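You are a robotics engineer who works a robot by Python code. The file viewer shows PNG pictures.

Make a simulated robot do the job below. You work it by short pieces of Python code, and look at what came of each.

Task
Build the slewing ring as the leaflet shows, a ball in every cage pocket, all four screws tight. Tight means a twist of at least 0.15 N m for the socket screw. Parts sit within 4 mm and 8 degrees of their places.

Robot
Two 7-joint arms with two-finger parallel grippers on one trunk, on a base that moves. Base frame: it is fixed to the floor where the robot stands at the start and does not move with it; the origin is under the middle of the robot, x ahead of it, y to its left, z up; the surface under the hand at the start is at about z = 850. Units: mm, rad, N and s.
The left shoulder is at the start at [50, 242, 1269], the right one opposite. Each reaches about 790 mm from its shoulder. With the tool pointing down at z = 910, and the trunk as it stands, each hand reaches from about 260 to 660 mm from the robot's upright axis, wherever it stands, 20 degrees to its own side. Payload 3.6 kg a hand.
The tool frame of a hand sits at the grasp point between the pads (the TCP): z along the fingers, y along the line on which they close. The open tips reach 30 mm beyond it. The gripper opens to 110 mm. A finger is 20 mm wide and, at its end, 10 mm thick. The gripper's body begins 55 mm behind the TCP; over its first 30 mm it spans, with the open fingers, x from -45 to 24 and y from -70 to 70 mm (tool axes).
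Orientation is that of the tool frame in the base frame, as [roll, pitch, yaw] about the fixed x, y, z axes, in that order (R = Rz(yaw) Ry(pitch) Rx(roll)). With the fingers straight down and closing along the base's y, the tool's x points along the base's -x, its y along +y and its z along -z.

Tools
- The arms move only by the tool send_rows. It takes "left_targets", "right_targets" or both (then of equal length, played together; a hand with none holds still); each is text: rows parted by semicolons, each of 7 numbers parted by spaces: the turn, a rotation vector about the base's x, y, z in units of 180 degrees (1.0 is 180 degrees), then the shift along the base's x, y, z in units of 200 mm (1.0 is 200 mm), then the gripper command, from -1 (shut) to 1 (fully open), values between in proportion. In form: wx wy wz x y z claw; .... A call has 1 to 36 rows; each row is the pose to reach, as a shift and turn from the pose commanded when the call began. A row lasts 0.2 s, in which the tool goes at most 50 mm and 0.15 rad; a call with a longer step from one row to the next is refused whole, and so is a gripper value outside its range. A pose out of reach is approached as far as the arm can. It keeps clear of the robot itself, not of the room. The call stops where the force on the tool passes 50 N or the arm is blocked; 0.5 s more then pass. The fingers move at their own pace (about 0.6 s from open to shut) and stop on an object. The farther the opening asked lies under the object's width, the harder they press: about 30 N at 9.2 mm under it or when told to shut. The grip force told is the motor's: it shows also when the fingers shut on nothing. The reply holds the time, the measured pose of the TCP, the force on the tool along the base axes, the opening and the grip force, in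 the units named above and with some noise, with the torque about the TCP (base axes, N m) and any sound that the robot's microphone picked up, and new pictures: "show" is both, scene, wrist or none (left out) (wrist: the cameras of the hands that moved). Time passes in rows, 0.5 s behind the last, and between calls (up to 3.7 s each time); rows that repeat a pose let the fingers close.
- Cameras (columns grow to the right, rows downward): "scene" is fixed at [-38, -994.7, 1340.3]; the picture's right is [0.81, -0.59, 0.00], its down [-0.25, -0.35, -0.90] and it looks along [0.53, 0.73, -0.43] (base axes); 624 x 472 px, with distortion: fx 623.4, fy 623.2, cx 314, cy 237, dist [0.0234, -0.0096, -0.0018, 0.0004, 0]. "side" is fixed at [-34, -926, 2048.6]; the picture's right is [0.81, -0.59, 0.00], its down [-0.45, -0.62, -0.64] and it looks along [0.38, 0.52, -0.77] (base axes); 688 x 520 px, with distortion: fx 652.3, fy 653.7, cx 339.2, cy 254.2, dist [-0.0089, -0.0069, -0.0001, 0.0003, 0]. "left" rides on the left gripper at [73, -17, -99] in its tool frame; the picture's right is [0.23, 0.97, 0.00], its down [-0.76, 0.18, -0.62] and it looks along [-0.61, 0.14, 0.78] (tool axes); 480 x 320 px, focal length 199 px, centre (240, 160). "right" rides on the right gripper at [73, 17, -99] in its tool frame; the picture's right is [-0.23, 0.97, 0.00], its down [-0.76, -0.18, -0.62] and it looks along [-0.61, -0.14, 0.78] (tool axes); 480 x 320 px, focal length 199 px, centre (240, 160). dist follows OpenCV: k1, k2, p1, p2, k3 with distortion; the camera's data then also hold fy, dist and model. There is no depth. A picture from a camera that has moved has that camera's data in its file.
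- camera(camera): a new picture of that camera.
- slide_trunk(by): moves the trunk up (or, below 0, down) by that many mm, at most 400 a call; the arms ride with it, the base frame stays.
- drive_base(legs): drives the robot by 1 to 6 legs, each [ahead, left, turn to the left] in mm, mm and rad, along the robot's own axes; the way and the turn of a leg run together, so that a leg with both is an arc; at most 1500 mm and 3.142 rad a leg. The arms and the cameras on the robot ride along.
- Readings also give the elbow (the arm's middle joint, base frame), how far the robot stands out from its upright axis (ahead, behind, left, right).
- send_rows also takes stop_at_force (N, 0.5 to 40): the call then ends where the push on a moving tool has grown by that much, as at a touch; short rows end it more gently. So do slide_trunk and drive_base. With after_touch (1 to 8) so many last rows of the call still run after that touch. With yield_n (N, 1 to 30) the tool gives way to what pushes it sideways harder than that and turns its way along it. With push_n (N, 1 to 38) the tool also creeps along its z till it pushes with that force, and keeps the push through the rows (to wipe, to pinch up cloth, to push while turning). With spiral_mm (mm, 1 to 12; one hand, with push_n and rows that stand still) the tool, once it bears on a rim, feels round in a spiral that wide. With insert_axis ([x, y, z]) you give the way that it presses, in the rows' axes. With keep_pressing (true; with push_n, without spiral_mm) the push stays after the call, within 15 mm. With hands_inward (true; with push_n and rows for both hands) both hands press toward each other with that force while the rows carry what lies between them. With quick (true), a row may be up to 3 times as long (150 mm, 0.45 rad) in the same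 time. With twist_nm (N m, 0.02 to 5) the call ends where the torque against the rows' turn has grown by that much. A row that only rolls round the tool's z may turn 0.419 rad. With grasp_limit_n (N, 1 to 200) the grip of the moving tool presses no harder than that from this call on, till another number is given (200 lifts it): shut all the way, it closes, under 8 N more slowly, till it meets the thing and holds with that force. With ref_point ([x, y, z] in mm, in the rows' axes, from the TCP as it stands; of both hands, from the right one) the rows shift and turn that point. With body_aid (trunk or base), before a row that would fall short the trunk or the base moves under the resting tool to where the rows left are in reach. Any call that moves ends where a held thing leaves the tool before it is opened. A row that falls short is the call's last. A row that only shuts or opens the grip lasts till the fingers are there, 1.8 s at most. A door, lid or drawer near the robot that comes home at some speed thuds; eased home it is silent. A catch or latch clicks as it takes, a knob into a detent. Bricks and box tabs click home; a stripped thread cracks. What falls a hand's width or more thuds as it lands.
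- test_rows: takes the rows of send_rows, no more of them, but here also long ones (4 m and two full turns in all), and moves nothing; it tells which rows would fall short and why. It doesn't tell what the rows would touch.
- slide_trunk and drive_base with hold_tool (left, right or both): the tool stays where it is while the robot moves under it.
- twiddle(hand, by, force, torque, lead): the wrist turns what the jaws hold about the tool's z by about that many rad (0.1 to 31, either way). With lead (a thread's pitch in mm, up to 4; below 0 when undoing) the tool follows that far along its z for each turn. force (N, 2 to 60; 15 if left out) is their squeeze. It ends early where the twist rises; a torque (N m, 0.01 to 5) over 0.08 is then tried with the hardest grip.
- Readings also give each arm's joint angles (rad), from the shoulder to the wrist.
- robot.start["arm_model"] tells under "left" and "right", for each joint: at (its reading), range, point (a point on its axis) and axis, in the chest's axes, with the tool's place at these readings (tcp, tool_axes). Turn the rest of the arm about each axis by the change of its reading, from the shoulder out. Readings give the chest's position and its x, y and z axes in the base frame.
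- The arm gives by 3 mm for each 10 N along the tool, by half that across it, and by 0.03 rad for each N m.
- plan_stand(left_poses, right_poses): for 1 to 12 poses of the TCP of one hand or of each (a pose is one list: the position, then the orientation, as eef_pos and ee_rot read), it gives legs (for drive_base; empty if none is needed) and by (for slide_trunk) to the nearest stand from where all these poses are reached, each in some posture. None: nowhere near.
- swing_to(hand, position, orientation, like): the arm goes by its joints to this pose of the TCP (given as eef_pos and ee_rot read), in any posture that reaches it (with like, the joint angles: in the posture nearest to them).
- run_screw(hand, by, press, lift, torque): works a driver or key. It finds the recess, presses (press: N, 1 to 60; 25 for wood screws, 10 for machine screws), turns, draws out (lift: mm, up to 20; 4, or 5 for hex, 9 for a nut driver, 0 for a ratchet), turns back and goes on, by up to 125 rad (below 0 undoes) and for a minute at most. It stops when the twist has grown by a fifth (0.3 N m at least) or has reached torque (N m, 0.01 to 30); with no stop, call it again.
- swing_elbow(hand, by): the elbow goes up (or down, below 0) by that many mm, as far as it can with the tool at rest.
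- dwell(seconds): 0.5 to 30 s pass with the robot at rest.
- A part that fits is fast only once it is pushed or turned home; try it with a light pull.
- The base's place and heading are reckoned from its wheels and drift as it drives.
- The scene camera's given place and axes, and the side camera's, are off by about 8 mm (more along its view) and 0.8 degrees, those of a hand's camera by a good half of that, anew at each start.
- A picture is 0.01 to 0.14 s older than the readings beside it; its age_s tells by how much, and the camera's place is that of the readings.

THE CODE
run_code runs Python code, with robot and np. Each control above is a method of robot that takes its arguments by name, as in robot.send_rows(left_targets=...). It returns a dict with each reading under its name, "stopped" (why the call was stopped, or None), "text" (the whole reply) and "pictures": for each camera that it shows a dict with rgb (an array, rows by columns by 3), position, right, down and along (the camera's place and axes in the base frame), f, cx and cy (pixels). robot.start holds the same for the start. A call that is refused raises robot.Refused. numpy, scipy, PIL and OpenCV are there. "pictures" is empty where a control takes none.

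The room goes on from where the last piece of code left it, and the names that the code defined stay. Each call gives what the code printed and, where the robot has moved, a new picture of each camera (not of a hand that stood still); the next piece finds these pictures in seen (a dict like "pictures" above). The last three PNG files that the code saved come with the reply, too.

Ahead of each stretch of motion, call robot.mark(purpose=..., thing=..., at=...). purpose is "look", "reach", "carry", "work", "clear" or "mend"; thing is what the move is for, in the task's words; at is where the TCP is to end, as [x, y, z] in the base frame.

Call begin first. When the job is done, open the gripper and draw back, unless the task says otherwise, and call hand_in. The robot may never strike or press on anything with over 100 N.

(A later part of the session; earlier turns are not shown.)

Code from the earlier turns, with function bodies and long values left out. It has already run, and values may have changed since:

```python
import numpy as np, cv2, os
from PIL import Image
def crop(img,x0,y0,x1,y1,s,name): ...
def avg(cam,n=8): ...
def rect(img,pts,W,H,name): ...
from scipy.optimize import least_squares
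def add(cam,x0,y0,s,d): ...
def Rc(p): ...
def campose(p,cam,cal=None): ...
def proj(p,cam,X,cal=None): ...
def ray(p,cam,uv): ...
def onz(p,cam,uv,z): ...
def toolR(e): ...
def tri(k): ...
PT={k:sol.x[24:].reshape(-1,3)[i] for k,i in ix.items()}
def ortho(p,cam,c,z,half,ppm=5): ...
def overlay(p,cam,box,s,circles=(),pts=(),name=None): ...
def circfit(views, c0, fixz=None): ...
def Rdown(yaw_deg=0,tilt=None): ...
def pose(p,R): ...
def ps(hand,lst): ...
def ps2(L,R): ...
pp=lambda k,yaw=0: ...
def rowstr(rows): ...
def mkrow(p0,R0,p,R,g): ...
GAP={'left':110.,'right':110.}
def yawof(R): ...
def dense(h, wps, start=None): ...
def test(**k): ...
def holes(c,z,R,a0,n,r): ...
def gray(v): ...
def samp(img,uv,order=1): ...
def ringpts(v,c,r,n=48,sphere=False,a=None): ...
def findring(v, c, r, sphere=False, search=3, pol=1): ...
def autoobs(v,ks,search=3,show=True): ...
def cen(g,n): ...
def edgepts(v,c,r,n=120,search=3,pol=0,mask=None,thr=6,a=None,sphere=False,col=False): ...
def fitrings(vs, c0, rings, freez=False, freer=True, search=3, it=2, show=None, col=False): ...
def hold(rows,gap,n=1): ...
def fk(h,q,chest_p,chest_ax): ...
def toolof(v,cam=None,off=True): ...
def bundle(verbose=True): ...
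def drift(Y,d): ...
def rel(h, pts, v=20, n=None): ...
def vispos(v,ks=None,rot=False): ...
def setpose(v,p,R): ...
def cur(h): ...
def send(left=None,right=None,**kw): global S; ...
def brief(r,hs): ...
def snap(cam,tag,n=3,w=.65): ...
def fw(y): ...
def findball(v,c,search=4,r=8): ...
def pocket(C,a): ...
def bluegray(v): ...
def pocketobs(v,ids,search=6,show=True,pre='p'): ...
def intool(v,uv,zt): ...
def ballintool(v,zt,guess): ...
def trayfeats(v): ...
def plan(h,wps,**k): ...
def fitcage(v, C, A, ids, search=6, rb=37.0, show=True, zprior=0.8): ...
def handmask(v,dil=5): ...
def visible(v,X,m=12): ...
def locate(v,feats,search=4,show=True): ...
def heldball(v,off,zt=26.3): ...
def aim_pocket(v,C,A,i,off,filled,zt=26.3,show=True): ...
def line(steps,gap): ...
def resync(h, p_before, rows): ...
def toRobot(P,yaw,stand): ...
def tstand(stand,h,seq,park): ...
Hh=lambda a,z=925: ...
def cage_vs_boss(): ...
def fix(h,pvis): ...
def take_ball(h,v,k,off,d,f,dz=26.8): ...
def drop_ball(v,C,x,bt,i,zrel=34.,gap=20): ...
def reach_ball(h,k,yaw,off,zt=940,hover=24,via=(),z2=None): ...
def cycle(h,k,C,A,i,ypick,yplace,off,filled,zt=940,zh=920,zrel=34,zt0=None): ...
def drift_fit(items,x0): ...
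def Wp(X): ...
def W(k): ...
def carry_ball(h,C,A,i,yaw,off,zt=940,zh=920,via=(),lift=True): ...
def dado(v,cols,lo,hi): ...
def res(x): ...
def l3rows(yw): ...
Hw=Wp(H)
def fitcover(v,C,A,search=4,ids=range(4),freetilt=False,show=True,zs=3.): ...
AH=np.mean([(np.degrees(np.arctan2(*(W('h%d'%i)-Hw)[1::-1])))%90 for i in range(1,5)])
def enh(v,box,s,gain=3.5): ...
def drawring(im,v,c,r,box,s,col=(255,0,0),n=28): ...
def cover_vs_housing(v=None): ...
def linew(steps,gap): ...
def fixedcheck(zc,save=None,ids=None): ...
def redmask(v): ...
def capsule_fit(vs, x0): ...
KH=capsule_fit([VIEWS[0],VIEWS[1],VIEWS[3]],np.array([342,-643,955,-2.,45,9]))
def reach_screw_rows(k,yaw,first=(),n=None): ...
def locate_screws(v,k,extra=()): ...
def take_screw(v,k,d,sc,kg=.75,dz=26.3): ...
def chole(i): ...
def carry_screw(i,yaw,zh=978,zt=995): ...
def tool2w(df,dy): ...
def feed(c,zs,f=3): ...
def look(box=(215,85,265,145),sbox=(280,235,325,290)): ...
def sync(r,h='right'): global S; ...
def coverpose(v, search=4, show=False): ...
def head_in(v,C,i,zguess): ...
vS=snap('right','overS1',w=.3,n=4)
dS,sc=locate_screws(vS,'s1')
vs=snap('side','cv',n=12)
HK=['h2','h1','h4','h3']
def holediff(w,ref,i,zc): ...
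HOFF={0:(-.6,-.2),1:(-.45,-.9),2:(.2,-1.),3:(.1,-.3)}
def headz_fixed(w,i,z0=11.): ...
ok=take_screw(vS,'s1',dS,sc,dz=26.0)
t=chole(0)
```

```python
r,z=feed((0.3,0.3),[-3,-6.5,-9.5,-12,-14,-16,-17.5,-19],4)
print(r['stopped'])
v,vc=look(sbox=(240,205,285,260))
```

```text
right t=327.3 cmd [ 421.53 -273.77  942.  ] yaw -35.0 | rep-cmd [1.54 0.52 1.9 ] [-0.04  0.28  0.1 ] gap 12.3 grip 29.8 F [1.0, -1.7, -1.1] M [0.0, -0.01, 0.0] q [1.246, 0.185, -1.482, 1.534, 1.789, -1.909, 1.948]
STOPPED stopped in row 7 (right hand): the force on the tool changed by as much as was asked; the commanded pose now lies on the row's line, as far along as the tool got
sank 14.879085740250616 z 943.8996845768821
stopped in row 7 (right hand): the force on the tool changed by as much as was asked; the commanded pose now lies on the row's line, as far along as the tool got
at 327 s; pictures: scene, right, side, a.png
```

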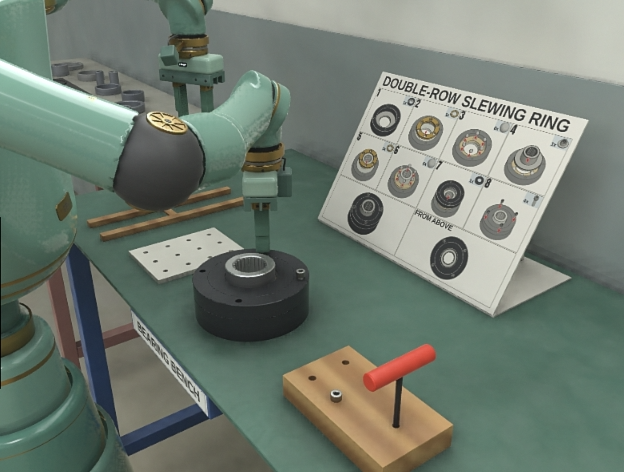

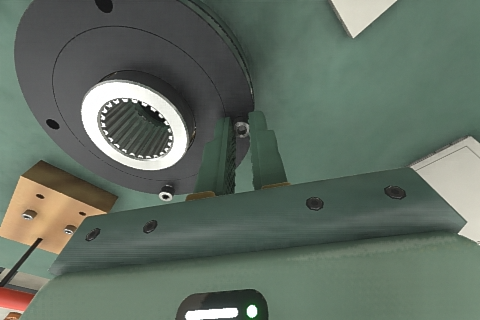

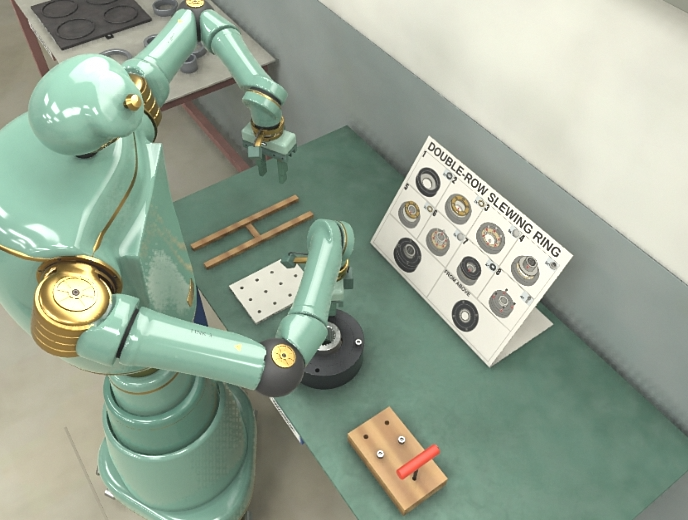

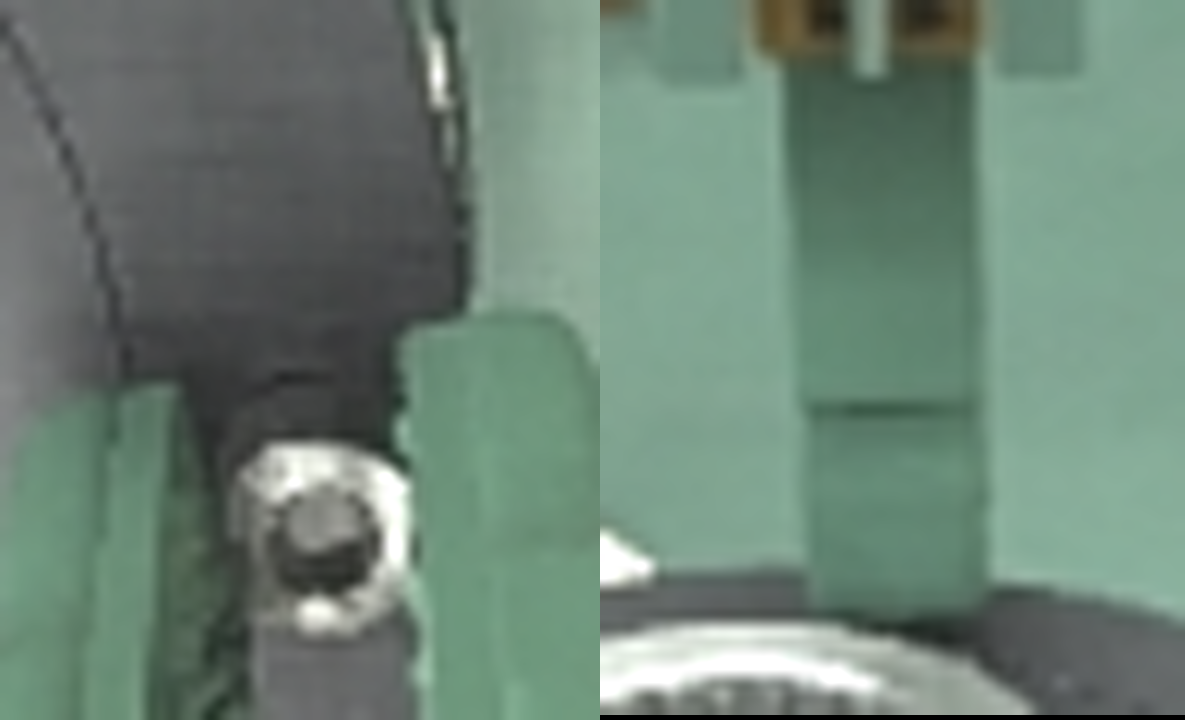

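```python
p,R=cur('right'); print(p)
robot.mark(purpose="clear",thing="socket screw",at=[float(p[0]),float(p[1]),980.])
send(right=[[0,0,0,0,0,0,22/55-1]])
rows=reach_screw_rows('s4',-88,first=[(p+[0,0,42],None,22,18)])
tt=test(right=rows); print(len(rows),tt)
if tt=='every row is in reach':
    send(right=rows)
    v=snap('right','s4',n=5)
    d,sc=locate_screws(v,'s4')
    ws=snap('side','x',n=6); wc=snap('scene','x',n=6)
    for i in (0,3):
        headz_fixed(ws,i); headz_fixed(wc,i)
```

```text
[ 421.53 -273.77  946.12]
right t=328.2 cmd [ 421.53 -273.77  946.12] yaw -35.0 | rep-cmd [-0.38  0.8  -1.64] [0.07 0.29 0.2 ] gap 22.2 grip 0.0 F [0.6, -0.3, 0.1] M [0.04, 0.02, 0.0] q [1.246, 0.187, -1.482, 1.536, 1.789, -1.909, 1.948]
12 every row is in reach
right t=331.1 cmd [ 364.58 -577.43  932.61] yaw -88.0 | rep-cmd [ 0.88 -1.2  -1.69] [ 0.41  0.18 -0.15] gap 28.4 grip 0.0 F [-0.7, 0.2, -0.4] M [-0.01, 0.0, 0.01] q [1.257, 0.628, -1.354, 1.178, 1.817, -1.721, 1.993]
s3 [-1.09 -0.23  0.97] 11.1 | s4 [-1.17 -0.63  0.99] 10.3 | hole s2 [-1.15 -0.23  1.02] 7.7 | hole s1 [-1.44 -0.43  1.02] 8.2 | 
 shift [ 0.82 -0.4   0.08] res [-0.  -0.1  0.1  0.3 -0.2 -0.2  0.1  0. ] screw [0.01 0.27 0.  ]
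side 0 head top over cover 13.65 miss 0.18 [ 0.16 -0.74  1.02] 10.3
scene 0 head top over cover 13.30 miss 0.25 [ 0.19 -1.37  1.09] 6.1
side 3 head top over cover 12.30 miss 0.05 [ 0.06 -0.34  1.06] 11.3
scene 3 head top over cover 11.80 miss 0.12 [-0.13 -0.5   1.02] 8.2
at 331 s; pictures: scene, right, side
```

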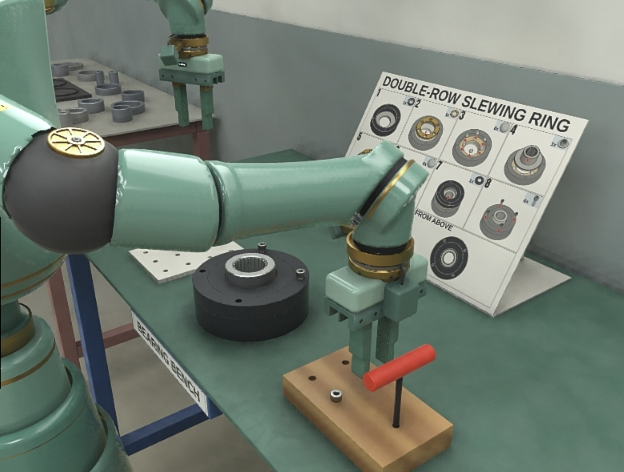

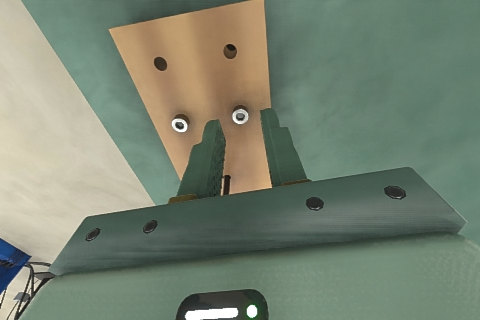

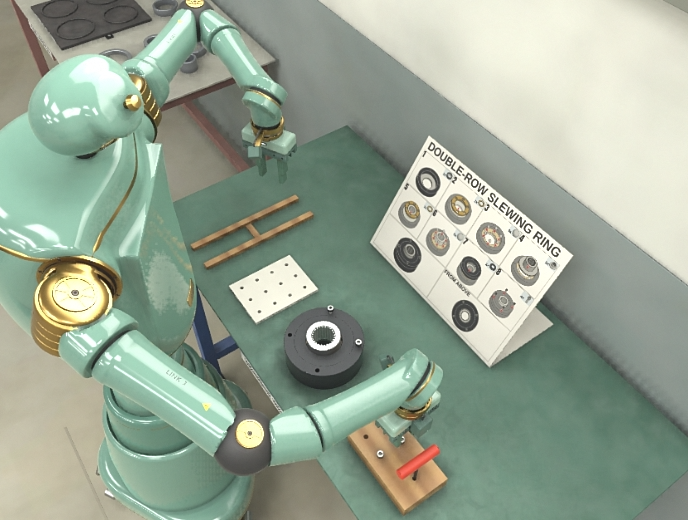

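```python
ok=take_screw(v,'s4',d,sc,dz=26)
print(ok)
if ok:
    v=carry_screw(1,-35,zh=974,zt=995)
    v,vc=look(sbox=(180,232,225,287))
```

```text
shift [ -0.84   0.89 -19.92]
right t=332.6 cmd [ 364.59 -577.16  912.31] yaw -88.0 | rep-cmd [ 1.08  0.07 -0.94] [ 0.08 -0.09 -0.12] gap 12.3 grip 29.9 F [-0.6, 0.7, -0.7] M [-0.01, 0.01, -0.01] q [1.222, 0.616, -1.353, 1.155, 1.772, -1.669, 1.965]
True
right t=336.1 cmd [ 319.71 -270.57  974.  ] yaw -35.0 | rep-cmd [-0.84  1.6  -1.37] [0.22 0.07 0.14] gap 12.3 grip 30.5 F [-0.1, -0.2, -0.4] M [0.0, -0.01, 0.0] q [1.283, 0.422, -1.541, 2.039, 1.859, -1.969, 2.253]
at 336 s; pictures: scene, right, side, a.png
```

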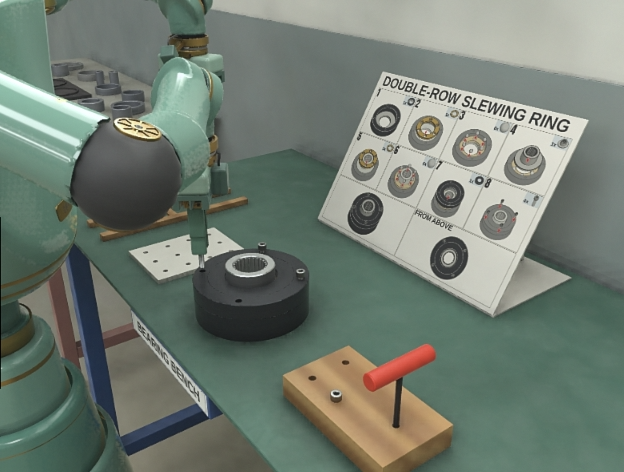

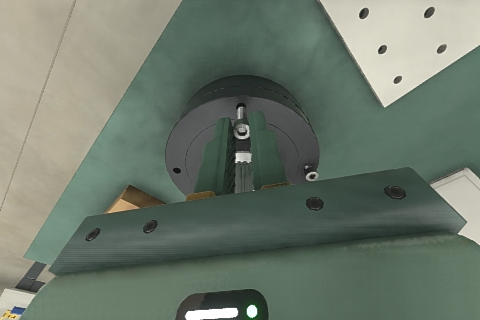

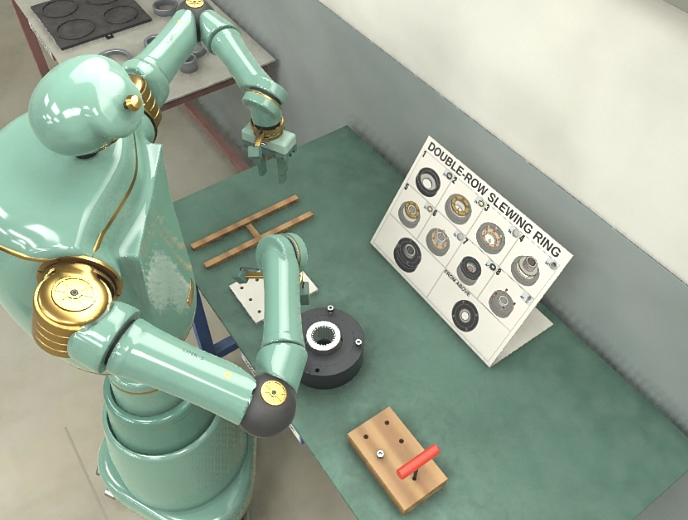

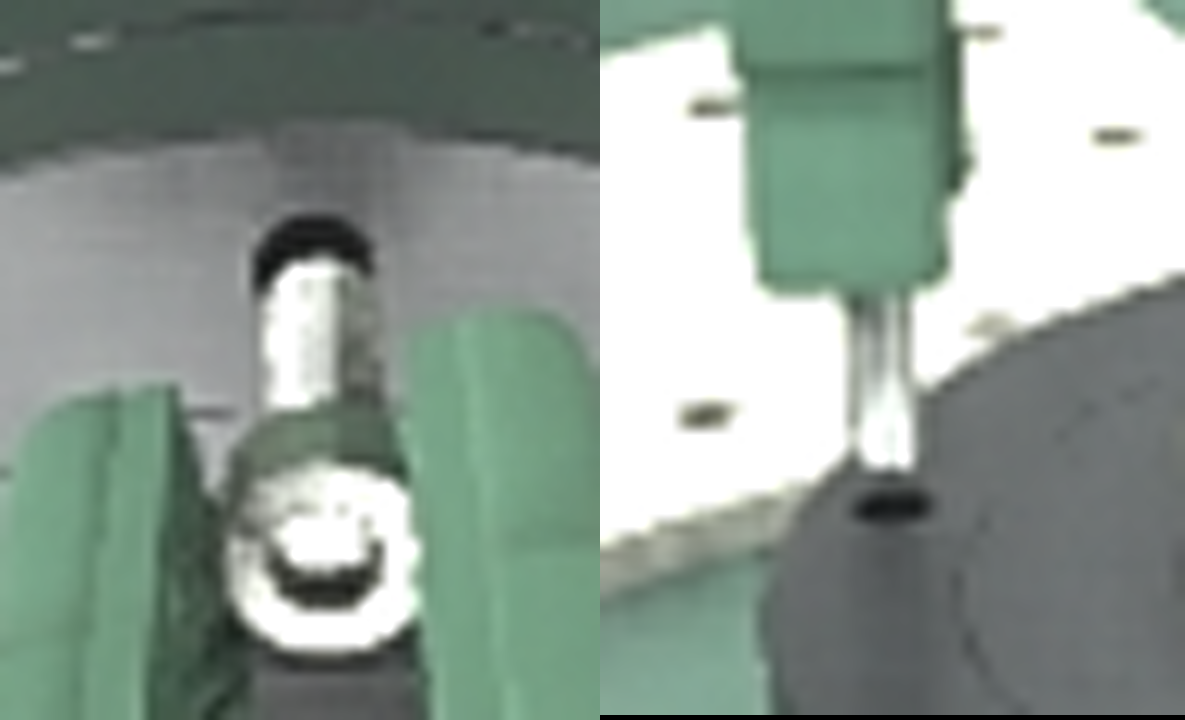

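```python
r,z=feed(tool2w(0.3,-0.1),[-2,-4.5,-7,-9,-11,-13],3)
if not r['stopped']:
    r,z=feed((0.35,0.7),[-3,-6.5,-9.5,-12,-14,-16,-17.5,-19],4)
v,vc=look(sbox=(180,232,225,287))
```

```text
right t=337.8 cmd [ 319.9  -270.82  961.  ] yaw -35.0 | rep-cmd [-0.95  0.06 -1.14] [-0.01 -0.05 -0.09] gap 12.3 grip 30.1 F [0.8, -0.8, -0.5] M [-0.01, -0.02, 0.0] q [1.251, 0.421, -1.548, 2.021, 1.815, -1.953, 2.231]
sank 12.771761633510891 z 959.8594858023524
right t=340.0 cmd [ 320.25 -270.12  942.  ] yaw -35.0 | rep-cmd [-1.68  0.9   2.93] [ 0.13 -0.06  0.02] gap 12.3 grip 30.1 F [-1.0, 0.3, 1.4] M [0.03, -0.01, -0.02] q [1.218, 0.417, -1.557, 1.998, 1.766, -1.932, 2.206]
STOPPED stopped in row 8 (right hand): the force on the tool changed by as much as was asked; the commanded pose now lies on the row's line, as far along as the tool got
sank 14.933536782959095 z 944.9259490193933
at 340 s; pictures: scene, right, side, a.png
```

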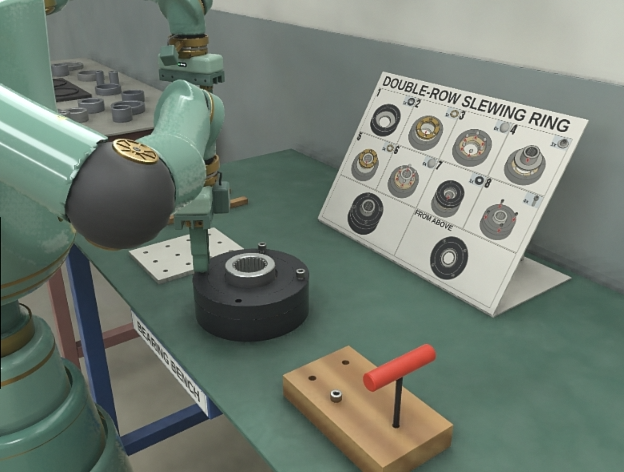

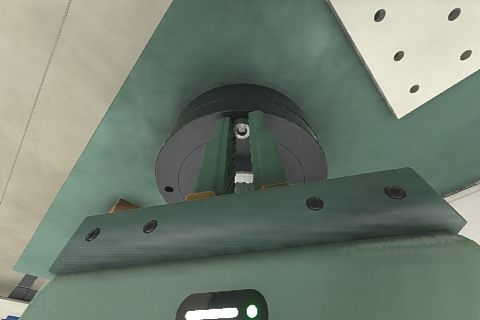

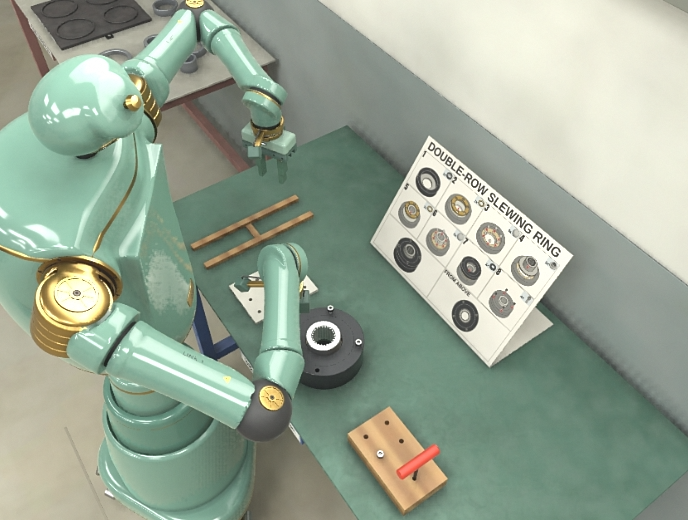

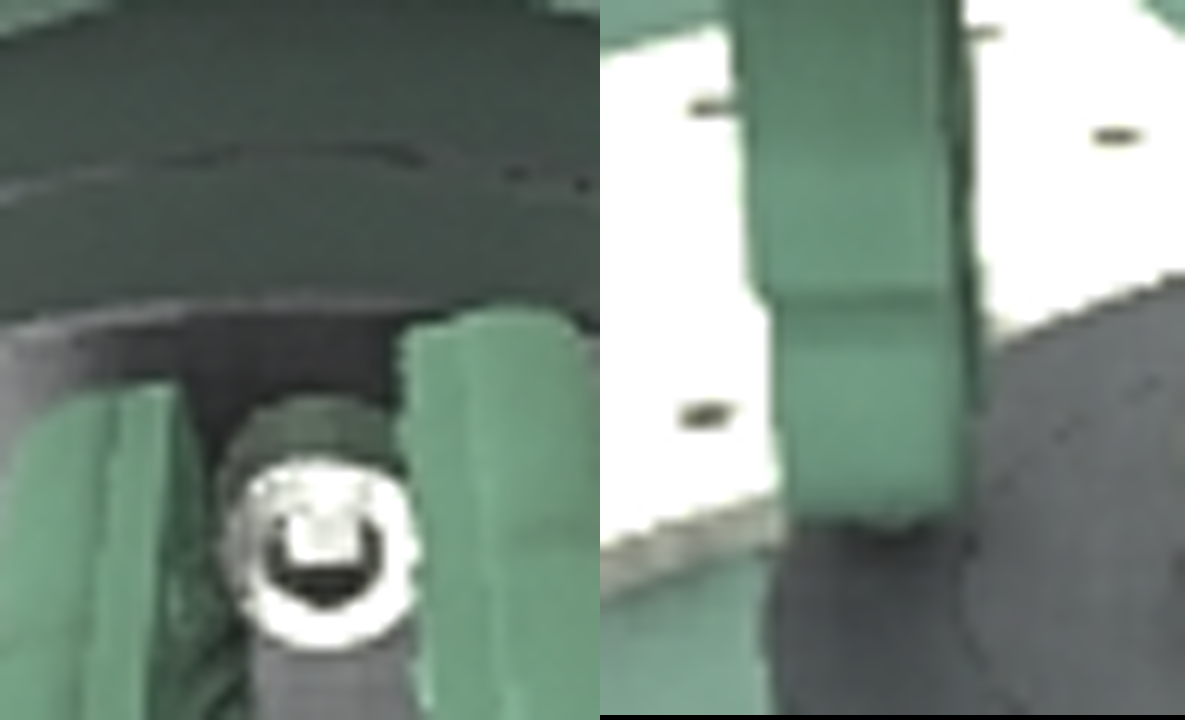

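```python
p,R=cur('right'); print(p)
robot.mark(purpose="clear",thing="socket screw",at=[float(p[0]),float(p[1]),980.])
send(right=[[0,0,0,0,0,0,22/55-1]])
rows=reach_screw_rows('s3',-88,first=[(p+[0,0,42],None,22,18)])
tt=test(right=rows); print(len(rows),tt)
if tt=='every row is in reach':
    send(right=rows)
    v=snap('right','s3',n=5)
    d,sc=locate_screws(v,'s3')
    ws=snap('side','x',n=6); wc=snap('scene','x',n=6)
    for i in (0,1,3):
        headz_fixed(ws,i,13); headz_fixed(wc,i,13)
```

```text
[ 320.25 -270.12  946.07]
right t=340.5 cmd [ 320.25 -270.12  946.07] yaw -35.0 | rep-cmd [-2.18  0.27 -1.52] [0.09 0.2  0.06] gap 22.2 grip 0.0 F [-0.3, -0.2, 0.2] M [0.0, -0.01, 0.01] q [1.216, 0.419, -1.557, 1.998, 1.766, -1.93, 2.204]
12 every row is in reach
right t=343.4 cmd [ 314.71 -575.2   932.61] yaw -88.0 | rep-cmd [-2.41 -0.31 -1.41] [ 0.2   0.19 -0.09] gap 28.0 grip 0.1 F [-0.3, 0.0, -0.3] M [-0.03, 0.03, 0.0] q [1.227, 0.81, -1.381, 1.431, 1.812, -1.691, 2.061]
s3 [-0.49  0.72  0.98] 10.7 | hole s4 [-0.27  0.41  1.  ] 8.6 | hole s2 [-0.05  0.75  1.02] 8.4 | hole s1 [-0.8   0.5   1.02] 7.6 | 
 shift [ 0.4   0.13 -0.75] res [ 0.  -0.  -0.   0.2 -0.3 -0.2  0.2  0.1] screw [-0.03 -0.04  0.  ]
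side 0 head top over cover 13.55 miss 0.16 [ 0.15 -0.16  1.  ] 10.4
scene 0 head top over cover 12.55 miss 0.31 [0.32 0.26 0.91] 6.0
side 1 head top over cover 14.40 miss 0.16 [ 0.12 -0.39  1.03] 11.2
scene 1 head top over cover 17.75 miss 1.78 [ 1.52 -3.08  1.01] 4.9
side 3 head top over cover 12.25 miss 0.05 [0.04 0.2  1.05] 11.3
scene 3 head top over cover 11.80 miss 0.13 [-0.12  0.75  1.03] 8.2
at 343 s; pictures: scene, right, side
```

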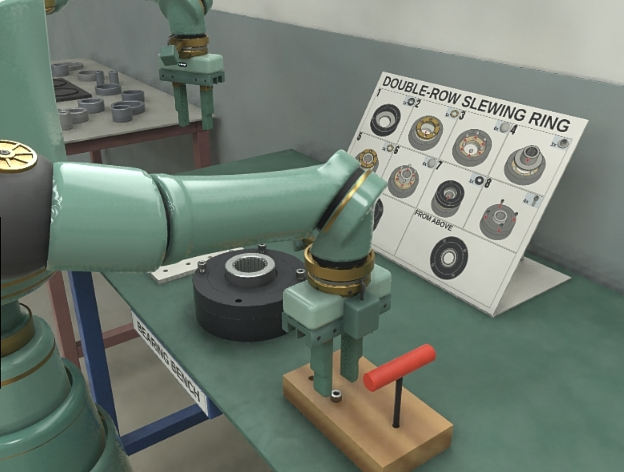

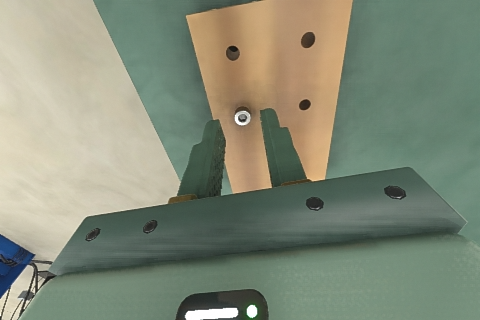

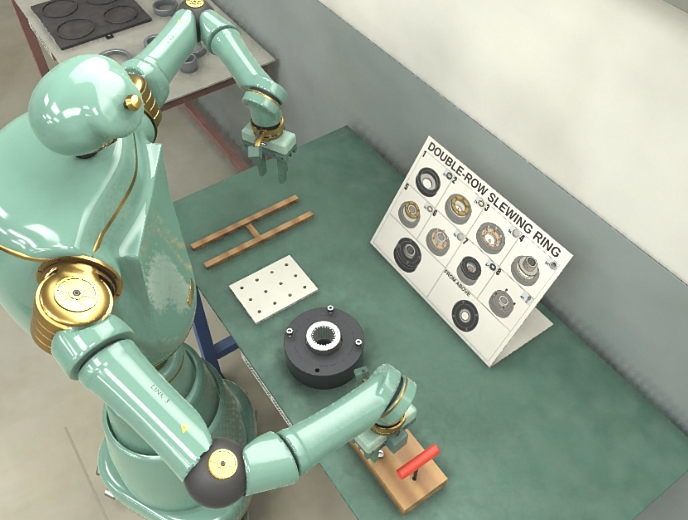

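```python
ok=take_screw(v,'s3',d,sc,dz=26)
print(ok)
if ok:
    v=carry_screw(2,-35,zh=974,zt=995)
    v,vc=look(sbox=(216,262,261,317))
```

```text
shift [  0.3   -0.05 -19.37]
right t=345.0 cmd [ 314.68 -575.23  912.31] yaw -88.0 | rep-cmd [-1.31  0.28 -0.86] [-0.06  0.25 -0.13] gap 12.1 grip 29.9 F [0.4, -1.9, 0.8] M [-0.04, -0.04, -0.04] q [1.19, 0.789, -1.382, 1.393, 1.77, -1.646, 2.032]
True
right t=348.3 cmd [ 316.75 -372.35  974.  ] yaw -35.0 | rep-cmd [ 0.04  0.88 -1.48] [ 0.07  0.01 -0.03] gap 12.1 grip 30.0 F [-0.8, 0.2, 0.2] M [0.03, -0.02, 0.02] q [1.262, 0.658, -1.449, 1.976, 1.861, -1.925, 1.925]
at 348 s; pictures: scene, right, side, a.png
```

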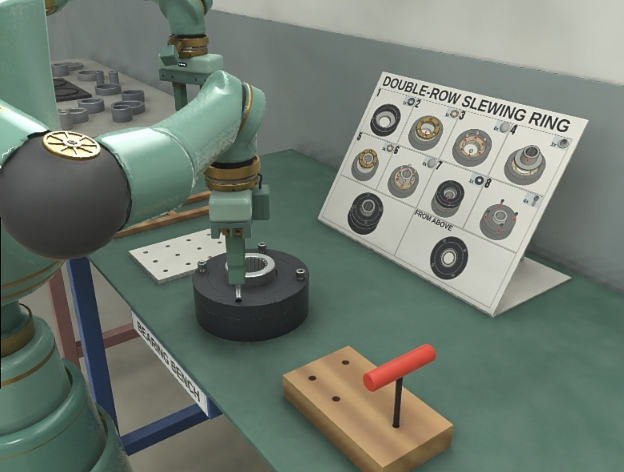

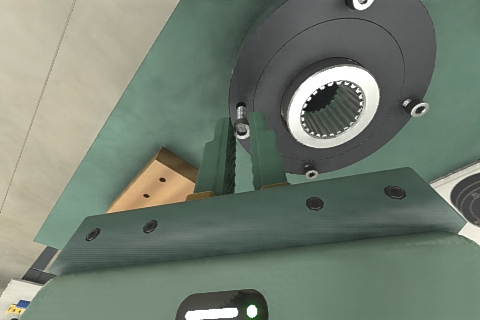

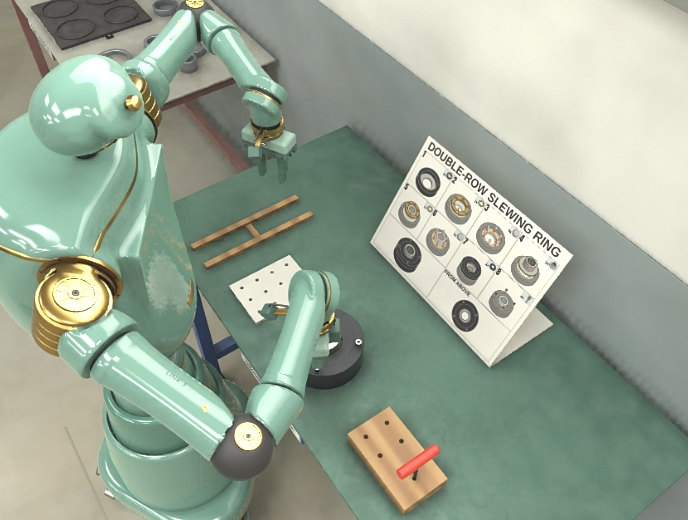

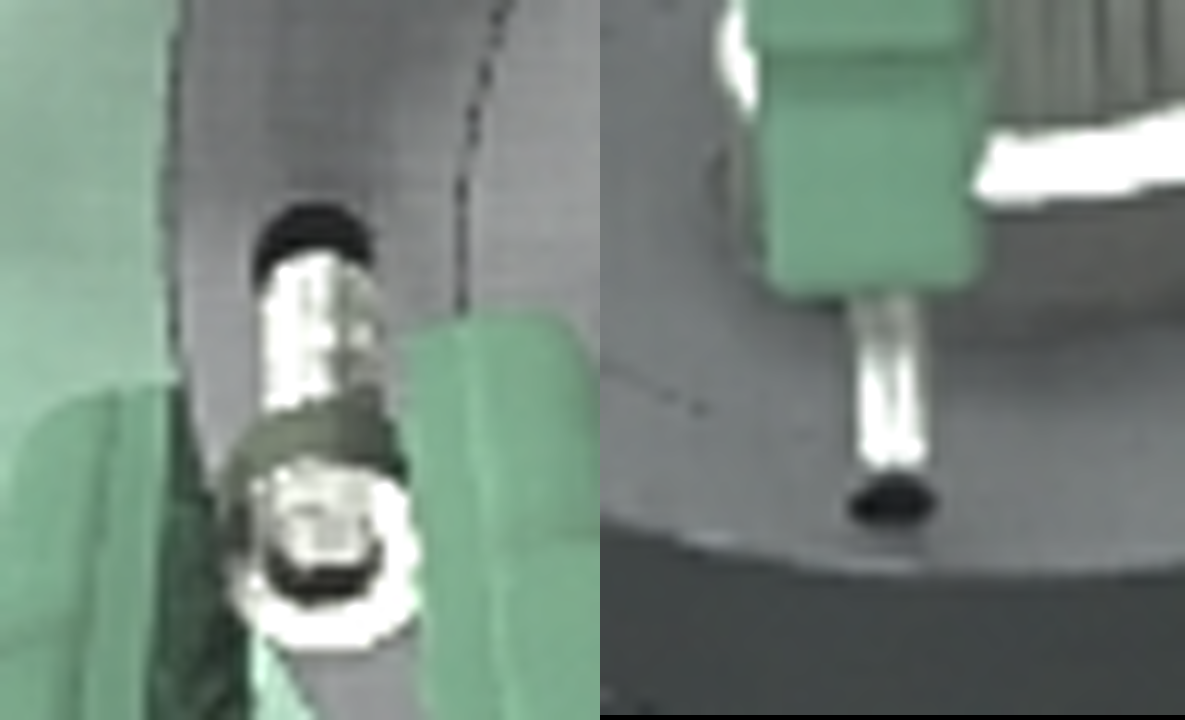

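```python
r,z=feed(tool2w(-0.4,-0.25),[-2,-4.5,-7,-9,-11,-13],3)
if not r['stopped']:
    r,z=feed((-0.15,0.7),[-3,-6.5,-9.5,-12,-14,-16,-17.5,-19],4)
v,vc=look(sbox=(216,262,261,317))
print(KH)
```

```text
right t=349.8 cmd [ 316.28 -372.32  961.  ] yaw -35.0 | rep-cmd [-0.05  1.07 -1.4 ] [-0.03  0.04 -0.05] gap 12.1 grip 30.2 F [0.2, 0.5, -0.6] M [0.01, 0.0, 0.0] q [1.234, 0.651, -1.452, 1.958, 1.82, -1.902, 1.906]
sank 12.925268199224547 z 959.5985720752484
right t=351.8 cmd [ 316.13 -371.62  942.  ] yaw -35.0 | rep-cmd [-1.49 -0.02  2.49] [-0.02  0.15 -0.05] gap 12.0 grip 30.5 F [-0.6, 0.2, -1.7] M [-0.05, 0.04, -0.02] q [1.199, 0.644, -1.459, 1.939, 1.773, -1.878, 1.885]
STOPPED stopped in row 7 (right hand): the force on the tool changed by as much as was asked; the commanded pose now lies on the row's line, as far along as the tool got
sank 15.107085176016426 z 944.491486899232
[ 342.3  -642.29  953.64   -1.46   41.08    9.23]
at 352 s; pictures: scene, right, side, a.png
```

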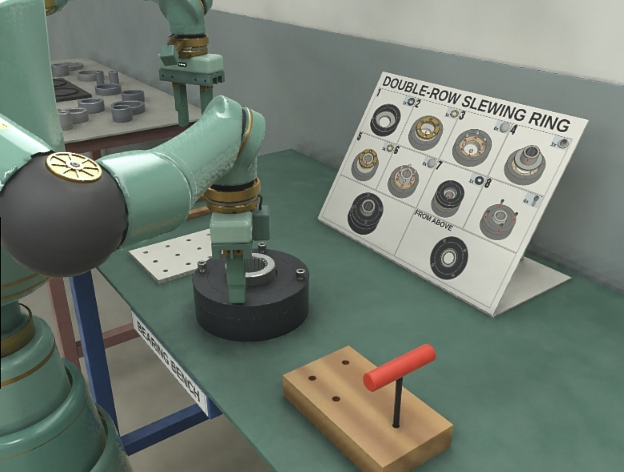

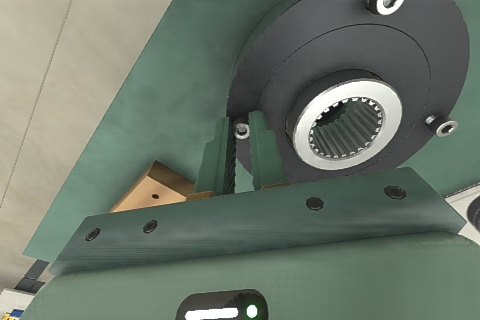

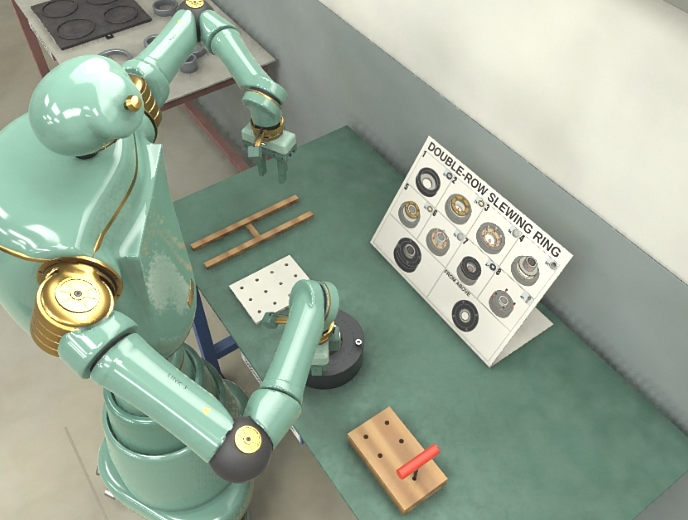

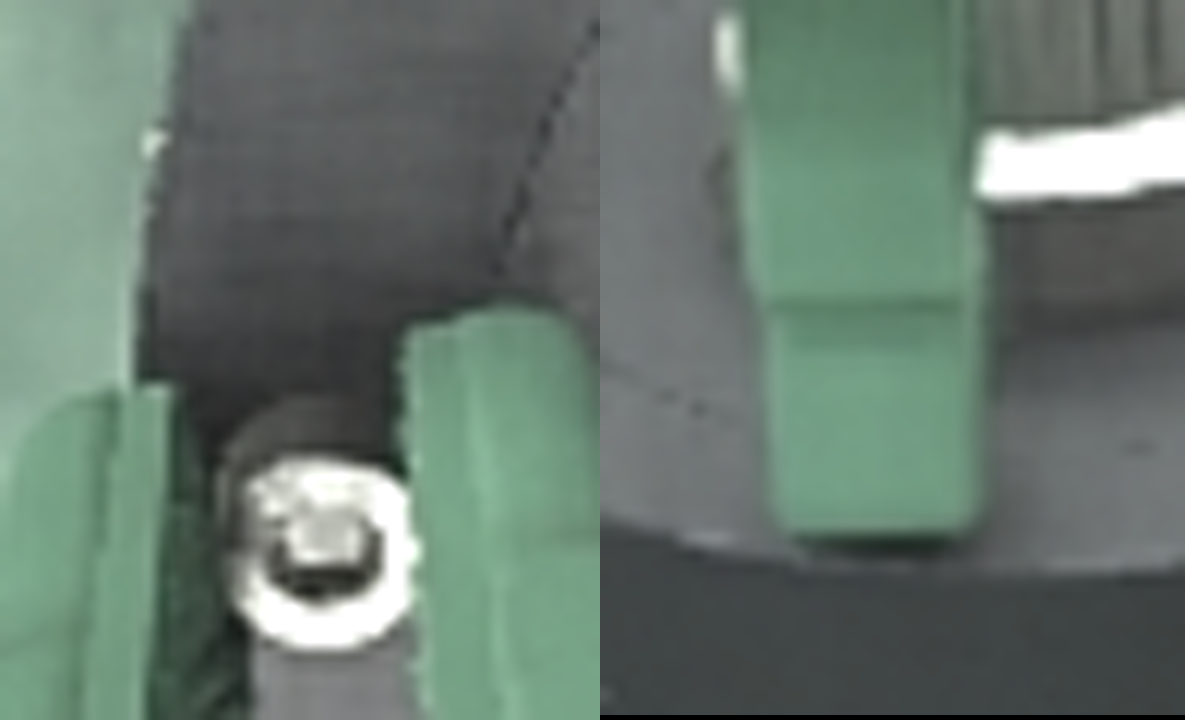

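```python
for j in robot.start['arm_model']['right']['joints'] if 'joints' in robot.start['arm_model']['right'] else []:
    print(j['range'])
print({k:(v if k!='joints' else '') for k,v in robot.start['arm_model']['right'].items()} if isinstance(robot.start['arm_model']['right'],dict) else robot.start['arm_model']['right'])
KC=Wp(KH[:3]); KY=KH[3]-0.66; print(KC,KY,W('kh'))
p,R=cur('right'); print(p)
wp=[(p+[0,0,52],None,22,16),((KC[0]-3,KC[1]+45,1016),KY,45,30),((KC[0],KC[1],1007),KY,45)]
GAPs=GAP['right']; GAP['right']=22
rows=plan('right',wp,v=40); GAP['right']=GAPs
print(len(rows),test(right=rows))
print(np.round([[*(p+np.array(r[3:6])*200),(r[6]+1)*55] for r in rows],1))
```

```text
{'at': [0.94527, 1.50727, -0.40352, 1.97135, 2.8599, -2.6913, 1.61129], 'range': [[-1.15192, 2.96706], [-0.40143, 2.56563], [-2.56563, 2.56563], [0.03491, 2.51327], [-2.86234, 2.86234], [-2.86234, 2.86234], [-3.00197, 3.00197]], 'point': [[19.5, -173.4, 0.3], [19.5, -241.4, 0.3], [24.3, -334.8, -3.2], [60.5, -552.1, 3.8], [142.4, -540.6, 53.9], [292.8, -459.9, 149.8], [297.4, -460.0, 95.0]], 'axis': [[0.0, -1.0, 0.0002], [-0.5852, -0.0002, -0.8109], [0.0515, -0.998, -0.0369], [-0.5145, -0.0582, 0.8555], [0.7681, 0.4122, 0.49], [0.9039, 0.0357, -0.4263], [0.0835, -0.0019, -0.9965]], 'slides': [False, False, False, False, False, False, False], 'tcp': [308.7, -460.2, -39.5], 'tool_axes': [[-0.9965, -0.0019, -0.0835], [-0.0017, 1.0, -0.002], [0.0835, -0.0019, -0.9965]]}
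[ 336.53 -646.3   955.14] -2.1170701140643025 [ 336.29 -646.73  878.29]
[ 316.13 -371.62  945.89]
11 every row is in reach
[[ 316.1 -371.6  954.9   22. ]
 [ 316.1 -371.6  981.8   22. ]
 [ 318.  -396.8  999.9   22. ]
 [ 320.7 -432.5 1002.7   28.1]
 [ 323.4 -468.2 1005.5   28.1]
 [ 326.1 -503.9 1008.3   35.2]
 [ 328.9 -539.6 1011.1   35.2]
 [ 331.6 -575.3 1013.9   45. ]
 [ 334.1 -611.  1013.1   45. ]
 [ 335.9 -637.5 1008.8   45. ]
 [ 336.5 -646.3 1007.    45. ]]
at 352 s; pictures: scene, side
```

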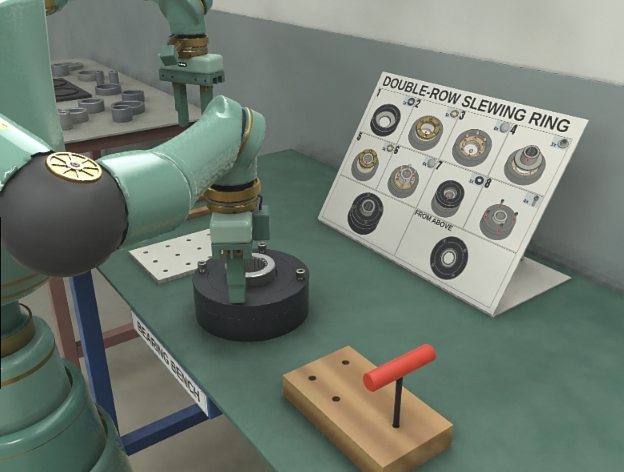

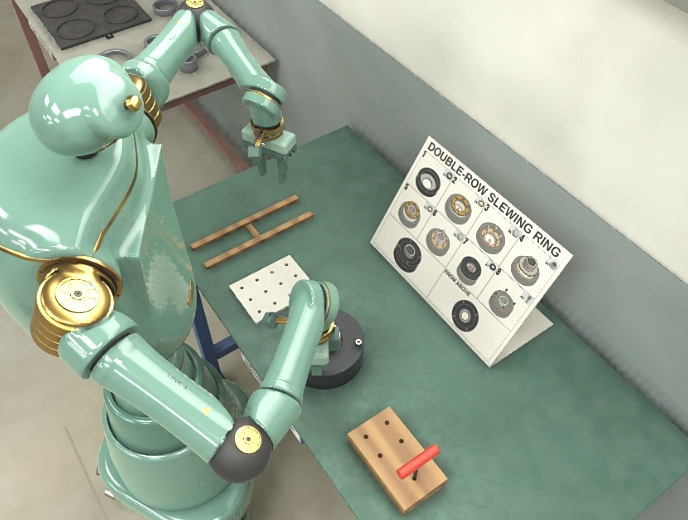

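```python
robot.mark(purpose="clear",thing="socket screw",at=[float(p[0]),float(p[1]),985.])
send(right=[[0,0,0,0,0,0,22/55-1]])
robot.mark(purpose="reach",thing="hex key",at=[float(KC[0]),float(KC[1]),float(KC[2]-10)])
send(right=plan('right',wp,v=40))
v=snap('right','key',n=6); ws=snap('side','x',n=6); wc=snap('scene','x',n=6)
for i in (0,1,2,3):
    headz_fixed(ws,i,13); headz_fixed(wc,i,13)
Image.fromarray(enh(v,(170,30,370,220),5,1.3)).save('a.png')
```

```text
right t=352.4 cmd [ 316.13 -371.62  945.89] yaw -35.0 | rep-cmd [ 1.33  1.19 -2.09] [-0.05  0.17 -0.1 ] gap 22.2 grip 0.1 F [0.3, -0.1, 0.2] M [-0.05, -0.01, 0.0] q [1.199, 0.641, -1.459, 1.936, 1.773, -1.878, 1.885]
right t=355.1 cmd [ 336.53 -646.3  1007.  ] yaw -2.1 | rep-cmd [-0.65 -1.14 -1.62] [ 0.07  0.08 -0.03] gap 45.3 grip 0.1 F [0.1, 0.6, 0.3] M [-0.03, -0.01, -0.01] q [1.307, 0.71, -1.157, 1.117, 1.908, -1.974, 0.424]
side 0 head top over cover 13.55 miss 0.16 [ 0.16 -0.15  1.01] 10.4
scene 0 head top over cover 13.30 miss 0.21 [ 0.21 -0.19  1.09] 5.7
side 1 head top over cover 14.40 miss 0.17 [ 0.12 -0.39  1.03] 11.2
scene 1 head top over cover 18.35 miss 1.80 [ 1.5  -3.44  1.11] 5.4
side 2 head top over cover 13.95 miss 0.08 [-0.1  -0.25  1.03] 11.1
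scene 2 head top over cover 13.15 miss 0.30 [-0.31 -0.07  1.01] 8.5
side 3 head top over cover 12.20 miss 0.05 [0.05 0.21 1.05] 11.3
scene 3 head top over cover 11.80 miss 0.13 [-0.12  0.74  1.02] 8.2
at 355 s; pictures: scene, right, side, a.png
```

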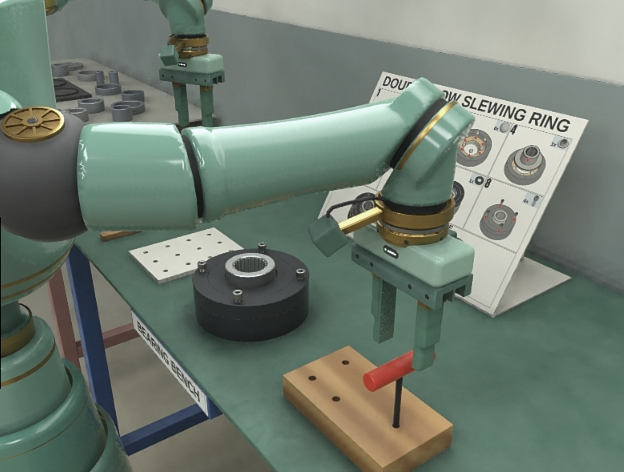

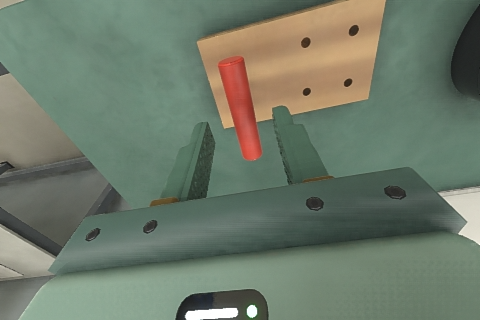

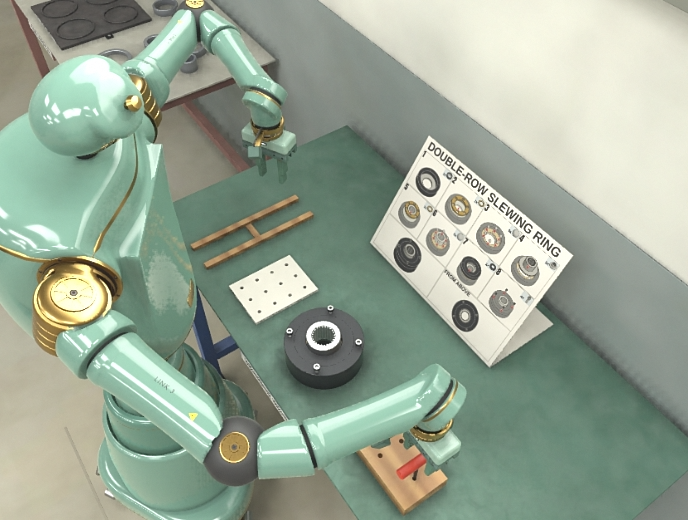

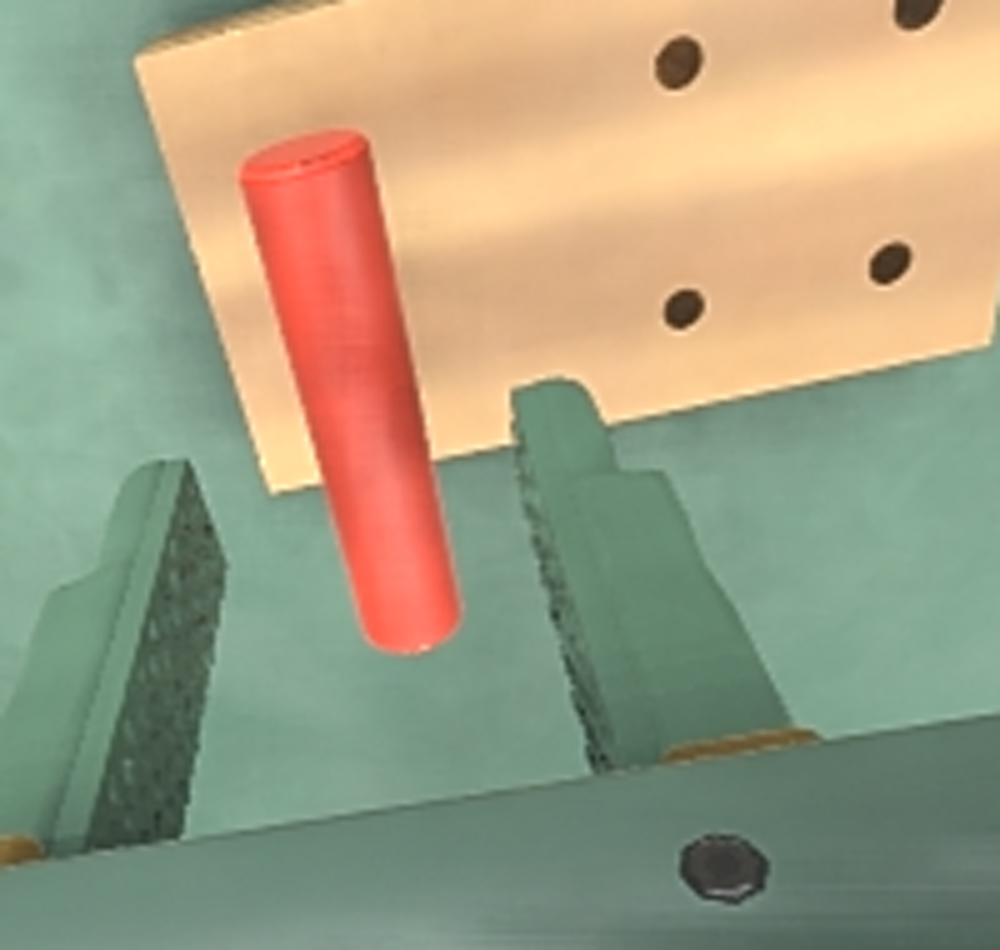

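```python
from scipy.spatial import ConvexHull
def redcontour(v,box=None,up=6):
    f=v['f32']; g=f[...,0]-f[...,1]-0.9*np.maximum(f[...,1]-f[...,2],0)
    return g
g=redcontour(v); print(g[100,238],g[100,262],g[150,270],g[60,260])
def cylpts(c,yaw,L,R,ch=0.8,n=48,pitch=0):
    a=np.linspace(0,2*np.pi,n,endpoint=False); u=np.array([np.cos(np.radians(yaw)),np.sin(np.radians(yaw)),pitch]); w=np.array([-u[1],u[0],0]); z=np.array([0,0,1.])
    ring=np.cos(a)[:,None]*w+np.sin(a)[:,None]*z
    return np.vstack([c+s*l*u+r*ring for s in (-1,1) for l,r in ((L,R-ch),(L-ch,R))])
def hulldist(P,Q):
    h=ConvexHull(P); return (Q@h.equations[:,:2].T+h.equations[:,2]).max(1)
def edgepts(v,P,n=120,rng=3.):
    h=ConvexHull(P); V=P[h.vertices]; V=np.vstack([V,V[:1]]); s=np.r_[0,np.cumsum(np.linalg.norm(np.diff(V,axis=0),axis=1))]
    t=np.linspace(0,s[-1],n,endpoint=False); Q=np.stack([np.interp(t,s,V[:,0]),np.interp(t,s,V[:,1])],1)
    N=h.equations[(Q@h.equations[:,:2].T+h.equations[:,2]).argmax(1),:2]
    f=v['f32']; G=np.ascontiguousarray((f[...,0]-f[...,1]).astype(np.float32)); out=[]
    ts=np.arange(-rng-1,rng+1.01,.1)
    for q,nn in zip(Q,N):
        pr=samp(G,q+ts[:,None]*nn); a,b=pr[:8].mean(),pr[-8:].mean()
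        if a-b<25: continue
        out.append(q+nn*(ts[0]+np.clip((pr-b)/(a-b),0,1).sum()*.1))
    return np.array(out)
X=[];U=[]
for j in ('s1','s2','s3','s4'):
    x=W(j)-[0,0,8]; uv,xx,s=findring(v,x,4.5,False,6,pol=1); print(j,xx,round(s,1)); X.append(x);U.append(uv)
X=np.array(X);U=np.array(U)
s=least_squares(lambda t:np.r_[((proj(v,'right',X-t)-U)/.3).ravel(),t/[3,3,1.]],np.zeros(3),loss='soft_l1'); d=s.x; print('shift',d,np.round(s.fun[:-3]*.3,1))
x=np.r_[KC-d,KY,41.08,9.23]
for it in range(3):
    E=edgepts(v,proj(v,'right',cylpts(x[:3],*x[3:])))
    o=least_squares(lambda x:np.r_[hulldist(proj(v,'right',cylpts(x[:3],*x[3:])),E)/.3,(x[2]-(KC[2]-d[2]))/.7,(x[4]-41)/1,(x[5]-9.1)/.5],x,loss='soft_l1'); x=o.x
print(x,len(E),np.std(o.fun[:-3])*.3,'in map frame',x[:3]+d-KC,'tool',v['tool'][0],'handle rel tool',v['tool'][1].T@(x[:3]-v['tool'][0]),yawof(v['tool'][1]))
im=enh(v,(190,40,300,180),7,1.2)
for q in E: cv2.circle(im,(int((q[0]-190)*7),int((q[1]-40)*7)),1,(0,0,255),-1)
P=proj(v,'right',cylpts(x[:3],*x[3:]))
for q in P: cv2.circle(im,(int((q[0]-190)*7),int((q[1]-40)*7)),1,(255,255,0),-1)
Image.fromarray(im).save('a.png'); KX=x.copy(); Kd=d.copy()
```

```text
93.899994 4.6166553 -38.650005 3.733345
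s1 [ 0.7  -0.65  1.  ] 8.8
s2 [ 0.17 -0.12  0.98] 9.0
s3 [ 0.13 -0.45  1.01] 8.4
s4 [ 0.61 -0.29  1.01] 8.9
shift [ 0.4  -0.27 -0.38] [-0.2  0.1  0.3 -0.2  0.2 -0.  -0.3  0. ]
[ 336.76 -645.73  955.57   -2.14   41.5     8.95] 120 0.20540238788902512 in map frame [0.62 0.29 0.05] tool [ 336.3  -646.69 1006.43] handle rel tool [-0.46  0.95 50.87] -2.129858297434329
at 355 s; pictures: a.png
```

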